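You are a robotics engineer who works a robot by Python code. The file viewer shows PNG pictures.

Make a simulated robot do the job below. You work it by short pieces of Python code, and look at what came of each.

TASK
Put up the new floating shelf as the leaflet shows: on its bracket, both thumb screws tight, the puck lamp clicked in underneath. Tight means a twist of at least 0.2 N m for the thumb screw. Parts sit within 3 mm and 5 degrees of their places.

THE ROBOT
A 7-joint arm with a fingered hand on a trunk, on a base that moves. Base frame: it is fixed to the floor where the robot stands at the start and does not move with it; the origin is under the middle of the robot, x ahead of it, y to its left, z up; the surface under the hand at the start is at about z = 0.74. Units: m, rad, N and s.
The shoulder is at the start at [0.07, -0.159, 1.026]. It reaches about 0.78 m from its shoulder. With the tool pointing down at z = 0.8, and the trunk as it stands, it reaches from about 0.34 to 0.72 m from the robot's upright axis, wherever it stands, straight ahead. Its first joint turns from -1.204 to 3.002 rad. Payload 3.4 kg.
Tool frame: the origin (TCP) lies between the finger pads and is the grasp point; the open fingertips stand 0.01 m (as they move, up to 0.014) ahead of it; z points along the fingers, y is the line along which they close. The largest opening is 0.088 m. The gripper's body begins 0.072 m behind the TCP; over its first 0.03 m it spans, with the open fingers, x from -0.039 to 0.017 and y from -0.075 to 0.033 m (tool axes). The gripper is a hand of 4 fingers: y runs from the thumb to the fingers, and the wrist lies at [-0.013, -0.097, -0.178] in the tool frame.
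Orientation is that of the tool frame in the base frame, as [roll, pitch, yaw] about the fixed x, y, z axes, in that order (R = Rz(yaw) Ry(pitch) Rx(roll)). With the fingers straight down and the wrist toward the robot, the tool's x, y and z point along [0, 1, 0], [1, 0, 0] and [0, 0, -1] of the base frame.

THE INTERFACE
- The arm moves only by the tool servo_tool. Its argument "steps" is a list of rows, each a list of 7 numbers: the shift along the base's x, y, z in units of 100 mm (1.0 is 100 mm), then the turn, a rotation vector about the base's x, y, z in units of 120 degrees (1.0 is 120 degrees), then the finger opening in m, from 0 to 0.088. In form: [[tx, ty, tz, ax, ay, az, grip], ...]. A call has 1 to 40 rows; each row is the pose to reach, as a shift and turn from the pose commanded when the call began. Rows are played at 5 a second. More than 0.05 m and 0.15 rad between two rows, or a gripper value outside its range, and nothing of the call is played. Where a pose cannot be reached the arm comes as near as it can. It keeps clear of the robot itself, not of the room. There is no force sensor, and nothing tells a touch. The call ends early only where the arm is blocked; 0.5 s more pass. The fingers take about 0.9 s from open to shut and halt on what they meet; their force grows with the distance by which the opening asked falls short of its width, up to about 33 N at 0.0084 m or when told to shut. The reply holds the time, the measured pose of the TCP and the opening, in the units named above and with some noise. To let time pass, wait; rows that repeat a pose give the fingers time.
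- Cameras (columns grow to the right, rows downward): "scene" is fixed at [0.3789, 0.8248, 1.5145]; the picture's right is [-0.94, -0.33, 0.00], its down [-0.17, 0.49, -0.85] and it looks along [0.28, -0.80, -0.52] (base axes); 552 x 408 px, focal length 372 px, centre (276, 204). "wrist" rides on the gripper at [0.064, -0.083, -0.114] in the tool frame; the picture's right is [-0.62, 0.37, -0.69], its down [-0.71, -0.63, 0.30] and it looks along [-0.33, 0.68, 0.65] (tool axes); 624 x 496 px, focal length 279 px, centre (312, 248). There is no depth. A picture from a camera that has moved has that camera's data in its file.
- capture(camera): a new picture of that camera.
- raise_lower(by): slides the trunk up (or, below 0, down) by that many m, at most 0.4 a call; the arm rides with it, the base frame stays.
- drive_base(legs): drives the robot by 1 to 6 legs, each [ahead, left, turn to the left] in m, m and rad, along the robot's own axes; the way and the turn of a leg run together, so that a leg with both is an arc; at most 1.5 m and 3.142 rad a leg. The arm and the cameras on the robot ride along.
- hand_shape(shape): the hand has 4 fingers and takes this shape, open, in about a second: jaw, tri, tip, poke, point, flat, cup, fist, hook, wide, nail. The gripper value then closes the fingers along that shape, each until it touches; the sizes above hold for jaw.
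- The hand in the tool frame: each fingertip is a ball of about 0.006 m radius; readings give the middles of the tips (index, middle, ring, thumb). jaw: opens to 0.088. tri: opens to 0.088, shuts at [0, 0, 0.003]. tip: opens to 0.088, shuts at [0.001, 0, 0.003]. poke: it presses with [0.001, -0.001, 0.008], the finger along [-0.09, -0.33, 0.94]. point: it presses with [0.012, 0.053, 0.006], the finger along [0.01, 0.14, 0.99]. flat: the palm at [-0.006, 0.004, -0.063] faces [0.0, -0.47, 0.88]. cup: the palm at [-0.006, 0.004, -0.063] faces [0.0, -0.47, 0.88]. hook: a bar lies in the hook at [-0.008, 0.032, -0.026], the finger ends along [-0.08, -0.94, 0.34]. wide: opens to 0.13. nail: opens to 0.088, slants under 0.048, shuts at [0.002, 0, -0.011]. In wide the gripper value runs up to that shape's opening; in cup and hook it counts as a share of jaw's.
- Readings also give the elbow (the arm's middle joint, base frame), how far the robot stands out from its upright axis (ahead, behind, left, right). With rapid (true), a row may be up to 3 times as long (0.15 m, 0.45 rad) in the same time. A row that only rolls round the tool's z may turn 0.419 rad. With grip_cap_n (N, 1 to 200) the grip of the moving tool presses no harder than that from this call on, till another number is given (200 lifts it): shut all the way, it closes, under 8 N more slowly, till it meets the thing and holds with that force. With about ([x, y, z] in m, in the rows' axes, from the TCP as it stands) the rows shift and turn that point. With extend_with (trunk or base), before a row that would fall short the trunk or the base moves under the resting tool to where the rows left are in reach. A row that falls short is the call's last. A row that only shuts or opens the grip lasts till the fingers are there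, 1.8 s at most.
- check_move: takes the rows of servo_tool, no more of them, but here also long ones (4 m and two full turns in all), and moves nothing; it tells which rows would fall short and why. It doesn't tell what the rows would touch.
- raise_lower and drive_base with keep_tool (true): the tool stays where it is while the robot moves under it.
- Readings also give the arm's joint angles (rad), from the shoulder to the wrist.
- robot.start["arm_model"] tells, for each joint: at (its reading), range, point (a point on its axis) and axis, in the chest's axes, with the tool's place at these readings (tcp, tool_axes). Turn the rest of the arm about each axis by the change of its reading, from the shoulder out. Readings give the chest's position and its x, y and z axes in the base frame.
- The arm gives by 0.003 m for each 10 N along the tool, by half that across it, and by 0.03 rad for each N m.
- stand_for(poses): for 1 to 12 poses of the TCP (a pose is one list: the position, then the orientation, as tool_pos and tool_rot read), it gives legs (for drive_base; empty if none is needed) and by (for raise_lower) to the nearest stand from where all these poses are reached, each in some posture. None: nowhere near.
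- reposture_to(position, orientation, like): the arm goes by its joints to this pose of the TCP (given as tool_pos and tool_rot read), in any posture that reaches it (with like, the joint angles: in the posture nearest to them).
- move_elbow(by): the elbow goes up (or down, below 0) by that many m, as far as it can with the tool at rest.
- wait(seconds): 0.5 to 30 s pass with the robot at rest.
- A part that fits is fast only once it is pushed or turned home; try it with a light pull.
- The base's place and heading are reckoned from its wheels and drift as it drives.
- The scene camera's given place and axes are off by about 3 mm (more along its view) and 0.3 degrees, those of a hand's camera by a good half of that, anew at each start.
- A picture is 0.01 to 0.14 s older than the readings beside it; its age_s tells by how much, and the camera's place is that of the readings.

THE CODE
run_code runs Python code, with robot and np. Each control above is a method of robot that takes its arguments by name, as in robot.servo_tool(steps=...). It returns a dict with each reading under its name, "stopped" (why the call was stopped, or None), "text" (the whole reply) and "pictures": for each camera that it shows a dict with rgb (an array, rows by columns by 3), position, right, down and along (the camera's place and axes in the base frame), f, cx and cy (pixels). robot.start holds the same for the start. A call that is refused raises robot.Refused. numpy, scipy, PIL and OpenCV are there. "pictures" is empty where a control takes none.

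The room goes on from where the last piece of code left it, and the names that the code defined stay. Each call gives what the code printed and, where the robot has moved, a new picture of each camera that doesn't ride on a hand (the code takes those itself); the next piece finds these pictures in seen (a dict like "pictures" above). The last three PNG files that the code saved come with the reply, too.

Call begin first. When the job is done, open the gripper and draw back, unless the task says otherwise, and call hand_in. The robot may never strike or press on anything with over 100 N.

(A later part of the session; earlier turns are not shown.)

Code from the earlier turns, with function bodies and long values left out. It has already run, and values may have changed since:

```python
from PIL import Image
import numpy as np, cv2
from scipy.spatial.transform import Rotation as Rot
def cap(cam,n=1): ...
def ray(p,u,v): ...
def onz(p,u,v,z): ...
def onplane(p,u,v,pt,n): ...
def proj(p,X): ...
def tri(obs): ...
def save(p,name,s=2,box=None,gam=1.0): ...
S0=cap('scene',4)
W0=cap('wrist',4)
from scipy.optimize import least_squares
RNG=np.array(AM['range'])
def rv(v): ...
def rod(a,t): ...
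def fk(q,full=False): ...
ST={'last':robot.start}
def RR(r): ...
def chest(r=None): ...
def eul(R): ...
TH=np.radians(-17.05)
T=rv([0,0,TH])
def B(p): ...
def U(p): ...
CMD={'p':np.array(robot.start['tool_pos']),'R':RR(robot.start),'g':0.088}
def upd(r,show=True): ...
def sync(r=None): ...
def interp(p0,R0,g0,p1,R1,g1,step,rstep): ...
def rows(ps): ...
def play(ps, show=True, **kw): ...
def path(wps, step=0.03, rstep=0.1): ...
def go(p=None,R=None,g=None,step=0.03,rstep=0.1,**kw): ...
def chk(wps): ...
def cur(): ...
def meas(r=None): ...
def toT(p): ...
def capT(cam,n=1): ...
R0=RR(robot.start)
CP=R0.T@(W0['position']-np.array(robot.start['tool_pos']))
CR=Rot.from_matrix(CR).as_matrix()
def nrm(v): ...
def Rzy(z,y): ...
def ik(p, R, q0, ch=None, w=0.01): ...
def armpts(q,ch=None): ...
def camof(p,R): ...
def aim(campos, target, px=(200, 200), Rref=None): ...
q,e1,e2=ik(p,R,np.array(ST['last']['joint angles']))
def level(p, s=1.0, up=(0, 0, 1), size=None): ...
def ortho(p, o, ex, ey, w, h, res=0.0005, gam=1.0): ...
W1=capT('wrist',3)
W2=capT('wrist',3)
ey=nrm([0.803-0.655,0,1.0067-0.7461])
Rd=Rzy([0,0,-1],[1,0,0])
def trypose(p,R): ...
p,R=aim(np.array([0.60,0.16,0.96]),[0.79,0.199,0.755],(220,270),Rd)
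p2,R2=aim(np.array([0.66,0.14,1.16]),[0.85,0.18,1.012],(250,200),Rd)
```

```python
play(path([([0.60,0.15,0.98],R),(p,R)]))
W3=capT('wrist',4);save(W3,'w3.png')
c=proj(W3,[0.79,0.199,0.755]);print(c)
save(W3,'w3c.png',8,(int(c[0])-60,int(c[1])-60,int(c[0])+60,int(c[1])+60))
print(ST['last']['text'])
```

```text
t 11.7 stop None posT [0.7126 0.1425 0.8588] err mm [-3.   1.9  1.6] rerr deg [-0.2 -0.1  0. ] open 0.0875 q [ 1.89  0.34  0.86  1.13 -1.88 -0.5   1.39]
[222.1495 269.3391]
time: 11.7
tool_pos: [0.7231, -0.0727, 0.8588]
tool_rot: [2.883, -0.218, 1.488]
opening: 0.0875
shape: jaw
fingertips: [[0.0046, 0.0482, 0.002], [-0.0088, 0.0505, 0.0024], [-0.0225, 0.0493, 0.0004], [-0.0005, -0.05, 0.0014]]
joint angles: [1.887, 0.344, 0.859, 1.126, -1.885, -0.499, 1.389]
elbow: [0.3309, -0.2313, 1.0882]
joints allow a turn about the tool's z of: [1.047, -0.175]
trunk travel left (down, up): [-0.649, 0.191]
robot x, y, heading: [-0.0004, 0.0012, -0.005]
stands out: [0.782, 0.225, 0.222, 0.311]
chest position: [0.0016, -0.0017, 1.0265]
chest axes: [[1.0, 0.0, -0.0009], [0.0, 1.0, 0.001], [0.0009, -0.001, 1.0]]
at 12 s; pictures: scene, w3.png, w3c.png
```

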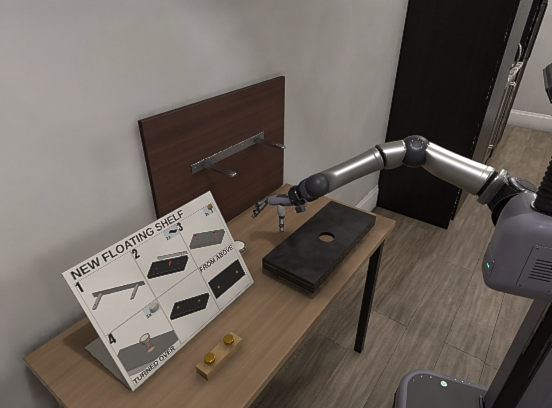

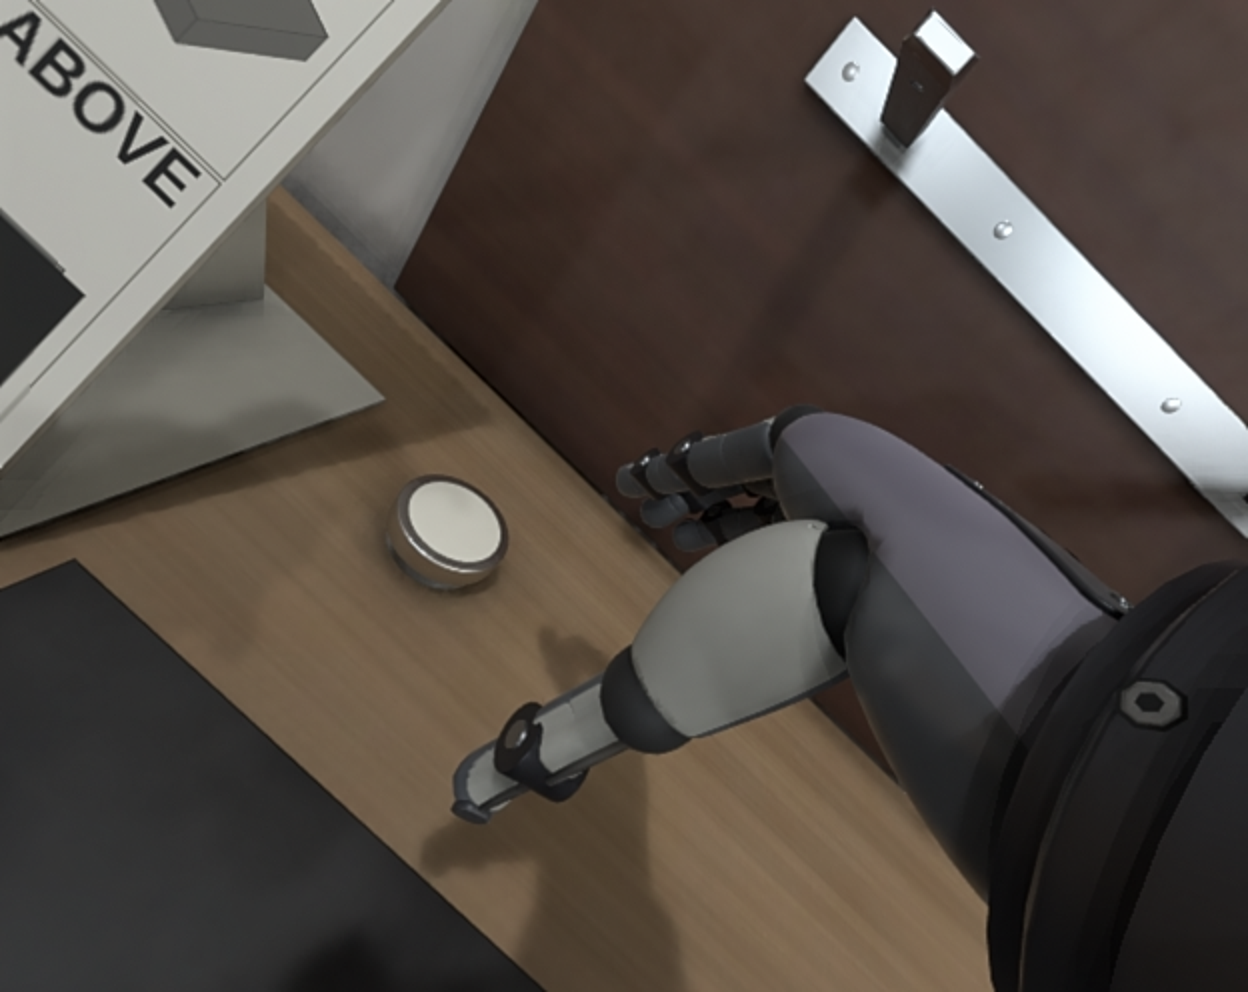

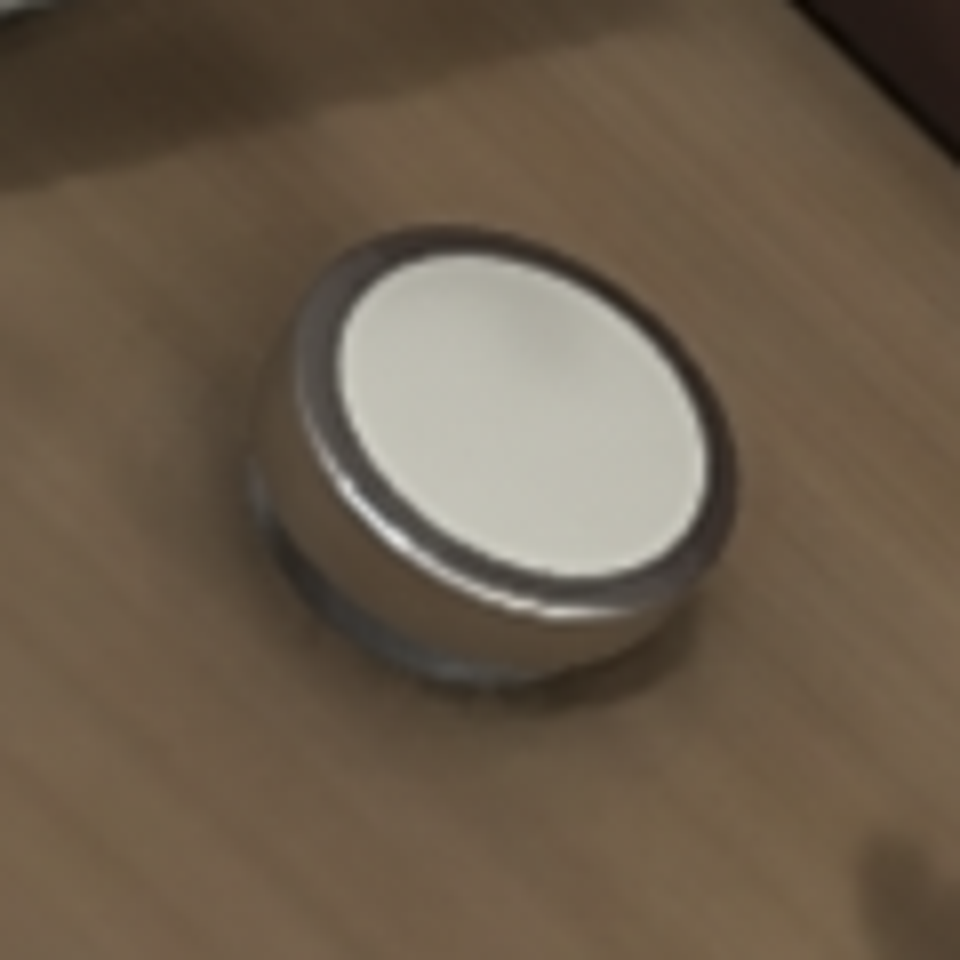

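```python
play(path([([0.60,0.12,0.98],None),([0.46,-0.10,1.02],Rd)]))
r=robot.raise_lower(by=0.15);sync(r);upd(r)
r=robot.drive_base(legs=[[0,0,-0.2926],[0.20,0.22,0]]);sync(r);upd(r);print(r['text'])
W4=capT('wrist',4);save(W4,'w4.png')
```

```text
t 15.2 stop None posT [ 0.4592 -0.0996  1.0219] err mm [-0.8  0.4  1.9] rerr deg [ 0.2 -0.1  0.3] open 0.0876 q [ 2.65  1.3   1.07  2.23 -1.62 -1.59  1.14]
t 17.4 stop None posT [ 0.4577 -0.0995  1.171 ] err mm [0. 0. 0.] rerr deg [0. 0. 0.] open 0.0876 q [ 2.65  1.3   1.08  2.23 -1.62 -1.59  1.14]
t 20.8 stop None posT [ 0.6128 -0.0066  1.1717] err mm [0. 0. 0.] rerr deg [0. 0. 0.] open 0.0876 q [ 2.65  1.29  1.08  2.22 -1.62 -1.6   1.14]
time: 20.8
tool_pos: [0.5839, -0.186, 1.1717]
tool_rot: [3.139, 0.001, 0.991]
opening: 0.0876
shape: jaw
fingertips: [[0.0046, 0.0482, 0.002], [-0.0088, 0.0505, 0.0024], [-0.0225, 0.0493, 0.0004], [-0.0005, -0.05, 0.0014]]
joint angles: [2.646, 1.293, 1.084, 2.225, -1.618, -1.595, 1.141]
elbow: [0.2599, -0.2895, 1.255]
trunk travel left (down, up): [-0.796, 0.044]
robot x, y, heading: [0.2541, 0.1482, -0.284]
stands out: [0.471, 0.248, 0.247, 0.491]
chest position: [0.2551, 0.1493, 1.1737]
chest axes: [[0.9597, -0.281, -0.0006], [0.281, 0.9597, 0.001], [0.0003, -0.0011, 1.0]]
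at 21 s; pictures: scene, w4.png
```

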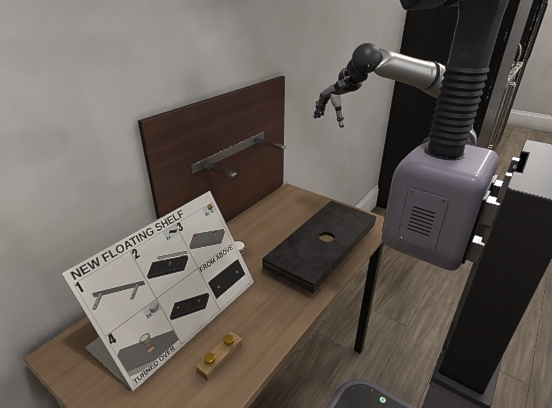

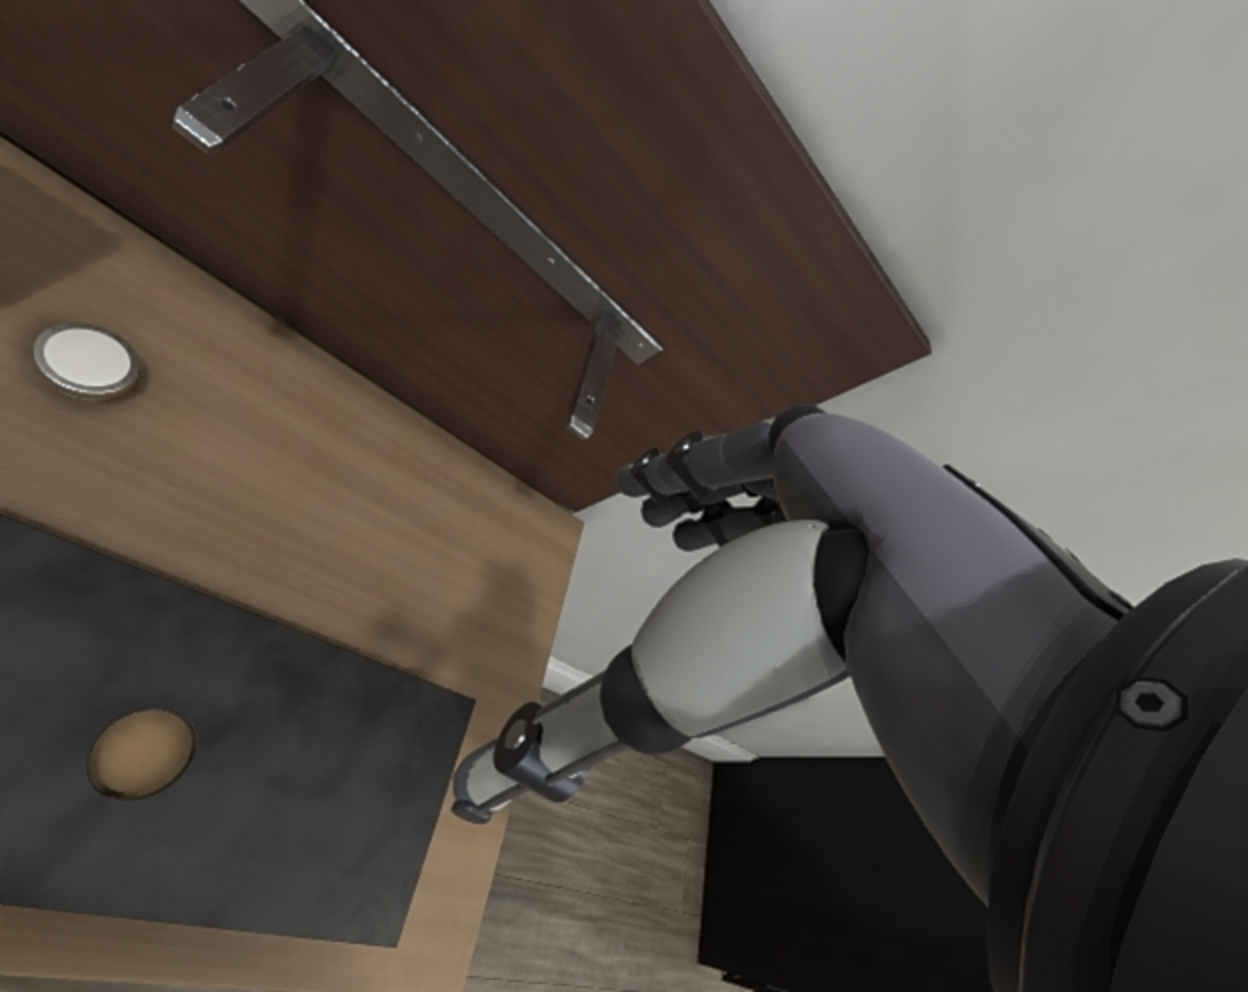

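```python
Rb=Rzy([-0.2,0,-1],[0,-1,0])
pb=np.array([0.70,0.0,0.86])
trypose(pb,Rb);print(camof(pb,Rb)['position'],proj(camof(pb,Rb),[[0.66,-0.10,0.785],[0.66,0.03,0.785],[0.66,-0.18,0.785]]))
print(chk([([0.60,0.0,0.98],Rb),([0.62,0.0,0.87],Rb),(pb,Rb)]))
```

```text
p [0.7  0.   0.86] q [ 1.71  0.53  0.89  1.41 -1.65 -1.59  2.38] 0.0 0.0 
 elbow [ 0.5259 -0.0584  1.1903] wrist [0.7224 0.0969 1.0369]
[0.7864 0.082  0.9606] [[298.5433 256.6833]
 [223.2653 378.9813]
 [325.1641 213.4346]]
every row is in reach
fingertips at the last pose, as now bent (base frame): [[0.659, -0.253, 0.857], [0.645, -0.249, 0.859], [0.633, -0.246, 0.864], [0.683, -0.157, 0.859]]
at 21 s; pictures: scene
```

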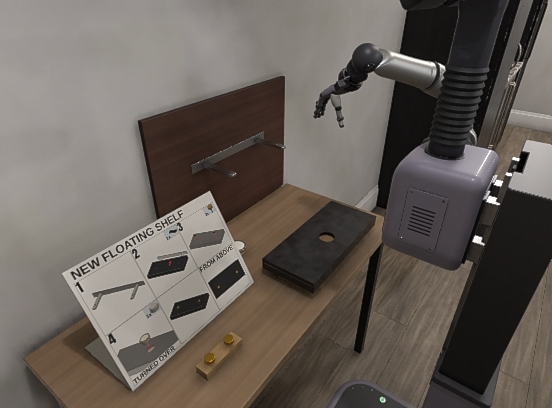

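```python
play(path([([0.60,-0.03,0.98],Rb),([0.62,-0.03,0.87],Rb),([0.70,-0.03,0.86],Rb)]))
r=robot.wait(seconds=0.5);upd(r)
W5=capT('wrist',6);save(W5,'w5.png',gam=0.7)
Image.fromarray(ortho(W5,[0.66,-0.06,0.78],[0,1,0],[0,0,1],0.3,0.12,0.0002,gam=0.6)).save('back.png')
```

```text
t 25.6 stop None posT [ 0.7006 -0.0306  0.8596] err mm [ 0.6 -0.6 -0.4] rerr deg [ 0.1 -0.1 -0.2] open 0.0876 q [ 1.8   0.52  0.71  1.42 -1.56 -1.47  2.34]
t 26.1 stop None posT [ 0.7006 -0.0307  0.8594] err mm [ 0.6 -0.7 -0.6] rerr deg [-0.  -0.1  0. ] open 0.0876 q [ 1.8   0.52  0.71  1.42 -1.56 -1.47  2.34]
at 26 s; pictures: scene, w5.png, back.png
```

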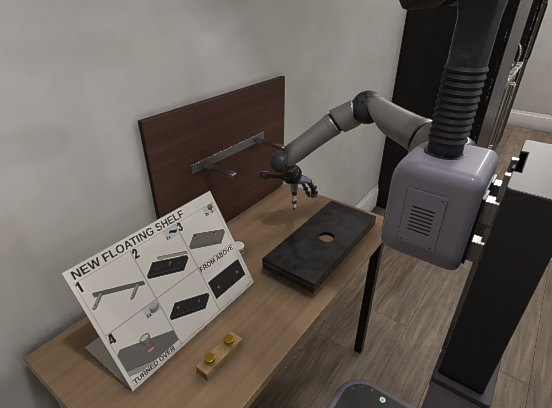

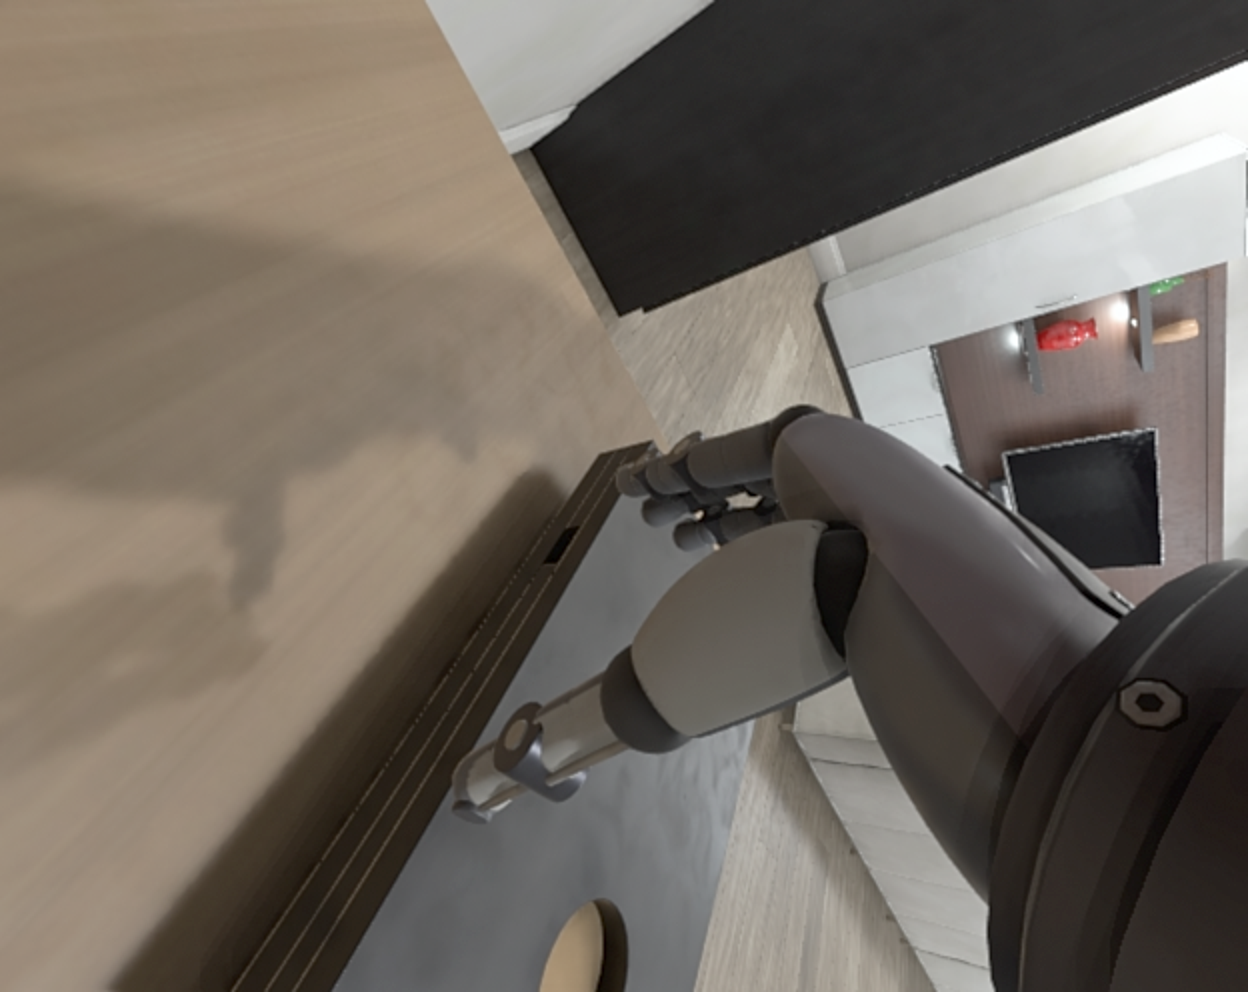

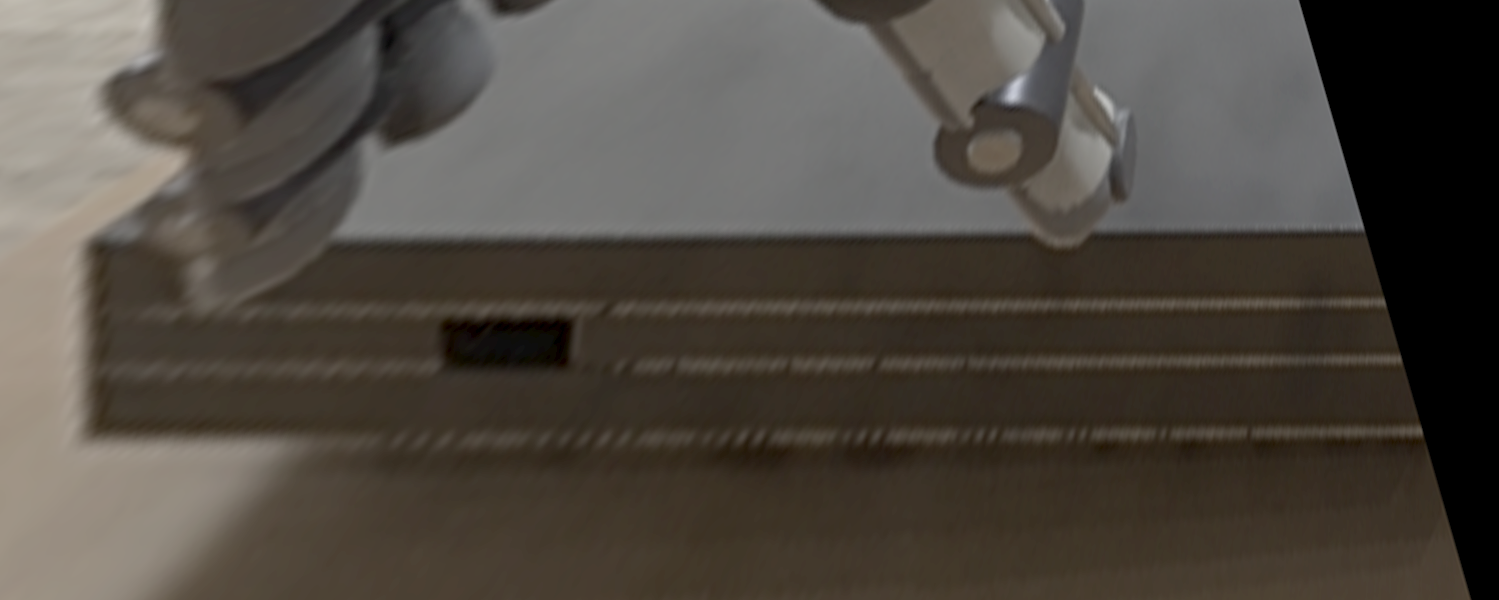

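```python
V={}  # views at this stand
V['w4']=W4;V['b1']=W5
def shot(name,n=4,wait=0.5):
    r=robot.wait(seconds=wait);upd(r,False)
    p=capT('wrist',n);p['tool']=meas(r);p['g']=r['opening'];V[name]=p;return p
play(path([([0.695,-0.03,0.83],Rb),([0.695,-0.13,0.83],Rb)]))
p=shot('b2',6)
Image.fromarray(ortho(p,[0.665,-0.10,0.782],[0,1,0],[0,0,1],0.2,0.08,0.00015,gam=0.6)).save('back.png')
play(path([([0.695,-0.03,0.83],Rb),([0.68,-0.03,0.87],Rb),([0.60,-0.03,0.88],Rb),([0.58,-0.03,1.0],Rd)]))
p=shot('m1');save(p,'m1.png')
go([0.72,-0.10,1.08],Rd)
p=shot('m2');save(p,'m2.png')
```

```text
t 27.8 stop None posT [ 0.6953 -0.1282  0.8311] err mm [0.3 1.8 1.1] rerr deg [ 0.1 -0.1  0. ] open 0.0876 q [ 1.75  0.69  0.65  1.34 -1.68 -1.35  2.19]
t 33.9 stop None posT [ 0.5775 -0.0285  0.9992] err mm [-2.5  1.5 -0.8] rerr deg [ 0.1 -0.  -0. ] open 0.0876 q [ 2.64  1.92  0.64  2.51 -2.09 -1.39  0.72]
t 36.2 stop None posT [ 0.7156 -0.1     1.0814] err mm [-4.4  0.   1.4] rerr deg [ 0.1  0.1 -0. ] open 0.0876 q [ 2.58  1.31  0.69  1.82 -1.61 -1.04  0.49]
at 37 s; pictures: scene, back.png, m1.png, m2.png
```

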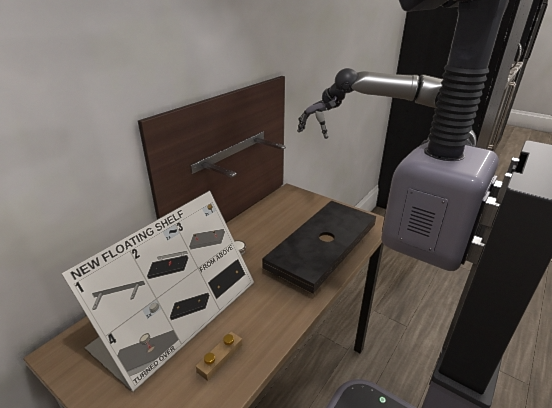

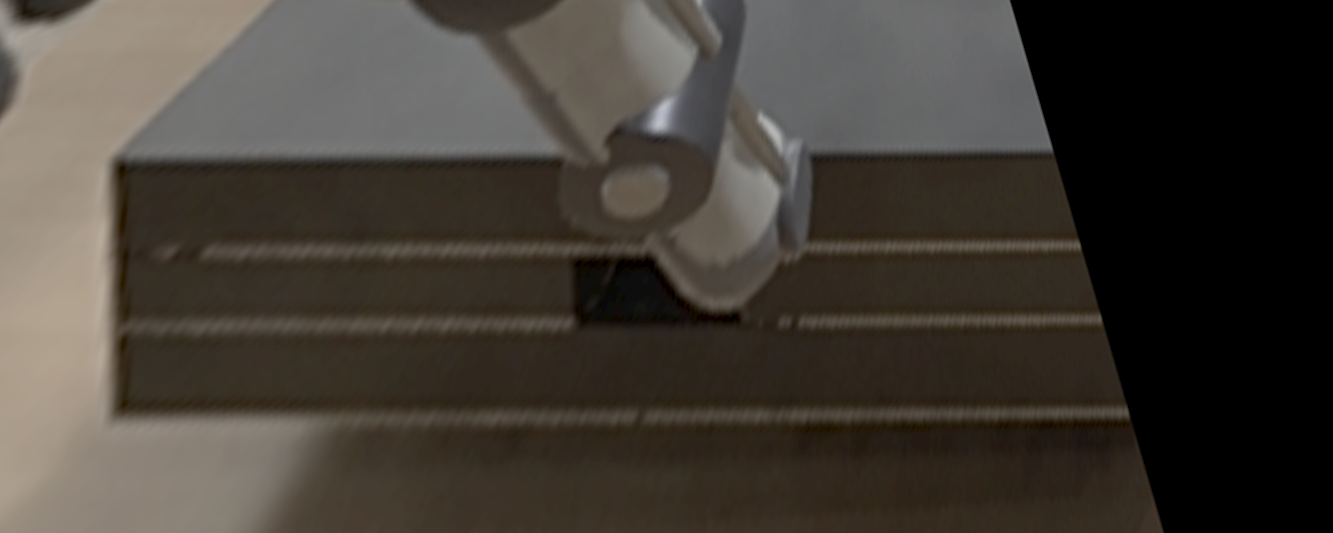

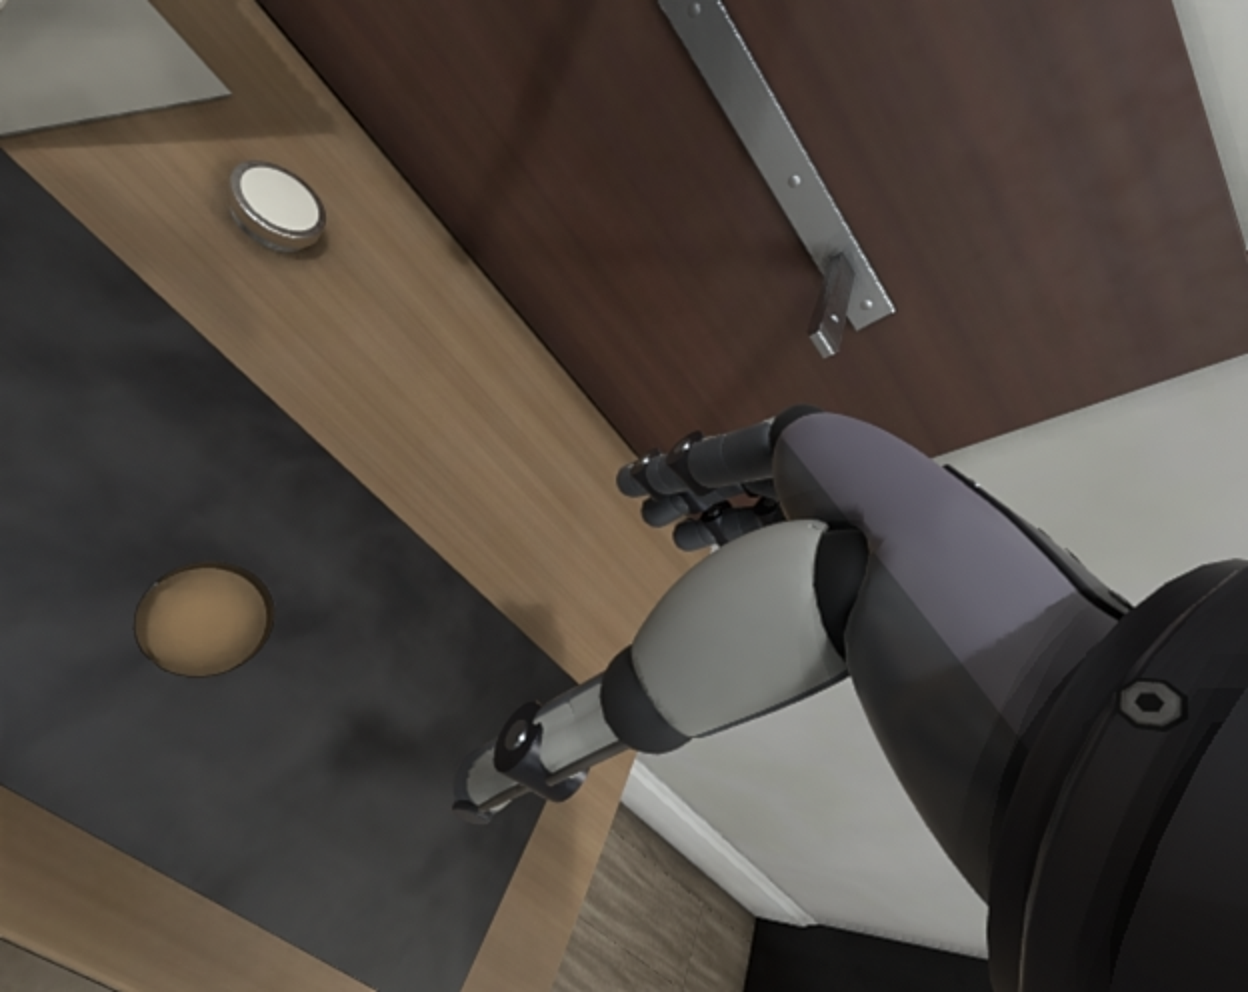

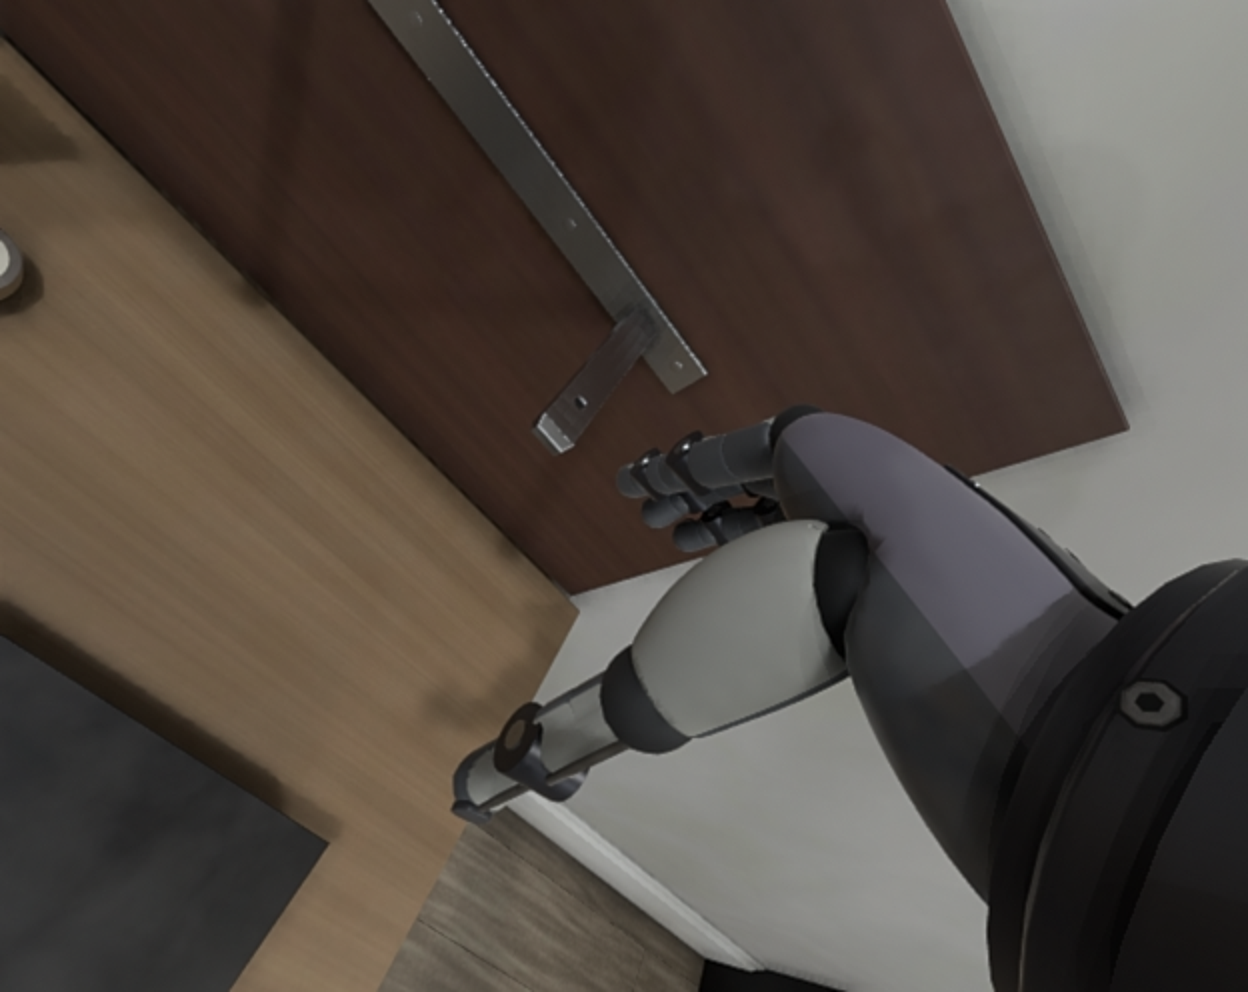

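```python
def Rz(d): return rv([0,0,np.radians(d)])
def Ry(d): return rv([0,np.radians(d),0])
def Rx(d): return rv([np.radians(d),0,0])
upd(ST['last'])
wps=[([0.73,0.14,1.09],Rz(10)@Rd),([0.62,0.10,1.13],Rz(35)@Rd),([0.57,0.44,1.0],Rz(35)@Rd),([0.555,0.47,0.86],Rz(35)@Rd)]
print(chk(wps))
for i,w in enumerate(wps):
    go(*w);p=shot('n%d'%i);upd(ST['last'])
save(V['n0'],'n0.png');save(V['n1'],'n1.png');save(V['n3'],'n3.png')
```

```text
t 36.7 stop None posT [ 0.7172 -0.0991  1.0798] err mm [-2.8  0.9 -0.2] rerr deg [ 0.1 -0.  -0. ] open 0.0876 q [ 2.58  1.3   0.69  1.81 -1.61 -1.04  0.49]
every row is in reach
fingertips at the last pose, as now bent (base frame): [[0.713, 0.307, 0.858], [0.718, 0.294, 0.857], [0.723, 0.281, 0.86], [0.62, 0.272, 0.859]]
t 39.1 stop None posT [0.7298 0.1389 1.092 ] err mm [-0.2 -1.1  2. ] rerr deg [-0.1  0.   0.1] open 0.0876 q [ 2.39  0.7   0.88  1.9  -1.57 -0.9   1.  ]
t 39.6 stop None posT [0.7297 0.1391 1.0919] err mm [-0.3 -0.9  1.9] rerr deg [ 0.1 -0.   0.1] open 0.0876 q [ 2.39  0.7   0.88  1.9  -1.57 -0.9   1.  ]
t 41.3 stop None posT [0.6225 0.1003 1.1286] err mm [ 2.5  0.3 -1.4] rerr deg [ 0.1 -0.1  0.2] open 0.0876 q [ 2.62  1.15  0.9   2.21 -1.32 -1.    0.39]
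t 41.8 stop None posT [0.6222 0.0998 1.1288] err mm [ 2.2 -0.2 -1.2] rerr deg [ 0.2 -0.1  0.2] open 0.0876 q [ 2.62  1.15  0.9   2.21 -1.32 -1.    0.39]
t 45.6 stop None posT [0.5721 0.4392 1.0002] err mm [ 2.1 -0.8  0.2] rerr deg [ 0.2 -0.1  0.2] open 0.0876 q [ 2.22 -0.12  1.13  1.86 -1.8  -0.8   1.58]
t 46.1 stop None posT [0.5722 0.439  1.0002] err mm [ 2.2 -1.   0.2] rerr deg [ 0.1 -0.1  0.2] open 0.0876 q [ 2.22 -0.12  1.13  1.86 -1.8  -0.8   1.58]
t 47.7 stop None posT [0.5534 0.4726 0.8595] err mm [-1.6  2.6 -0.5] rerr deg [ 0.1 -0.1  0.2] open 0.0876 q [ 1.7  -0.28  1.03  1.66 -2.27 -0.95  1.74]
t 48.2 stop None posT [0.5533 0.4727 0.8595] err mm [-1.7  2.7 -0.5] rerr deg [ 0.1 -0.1  0.2] open 0.0876 q [ 1.7  -0.28  1.03  1.66 -2.28 -0.95  1.74]
at 48 s; pictures: scene, n0.png, n1.png, n3.png
```

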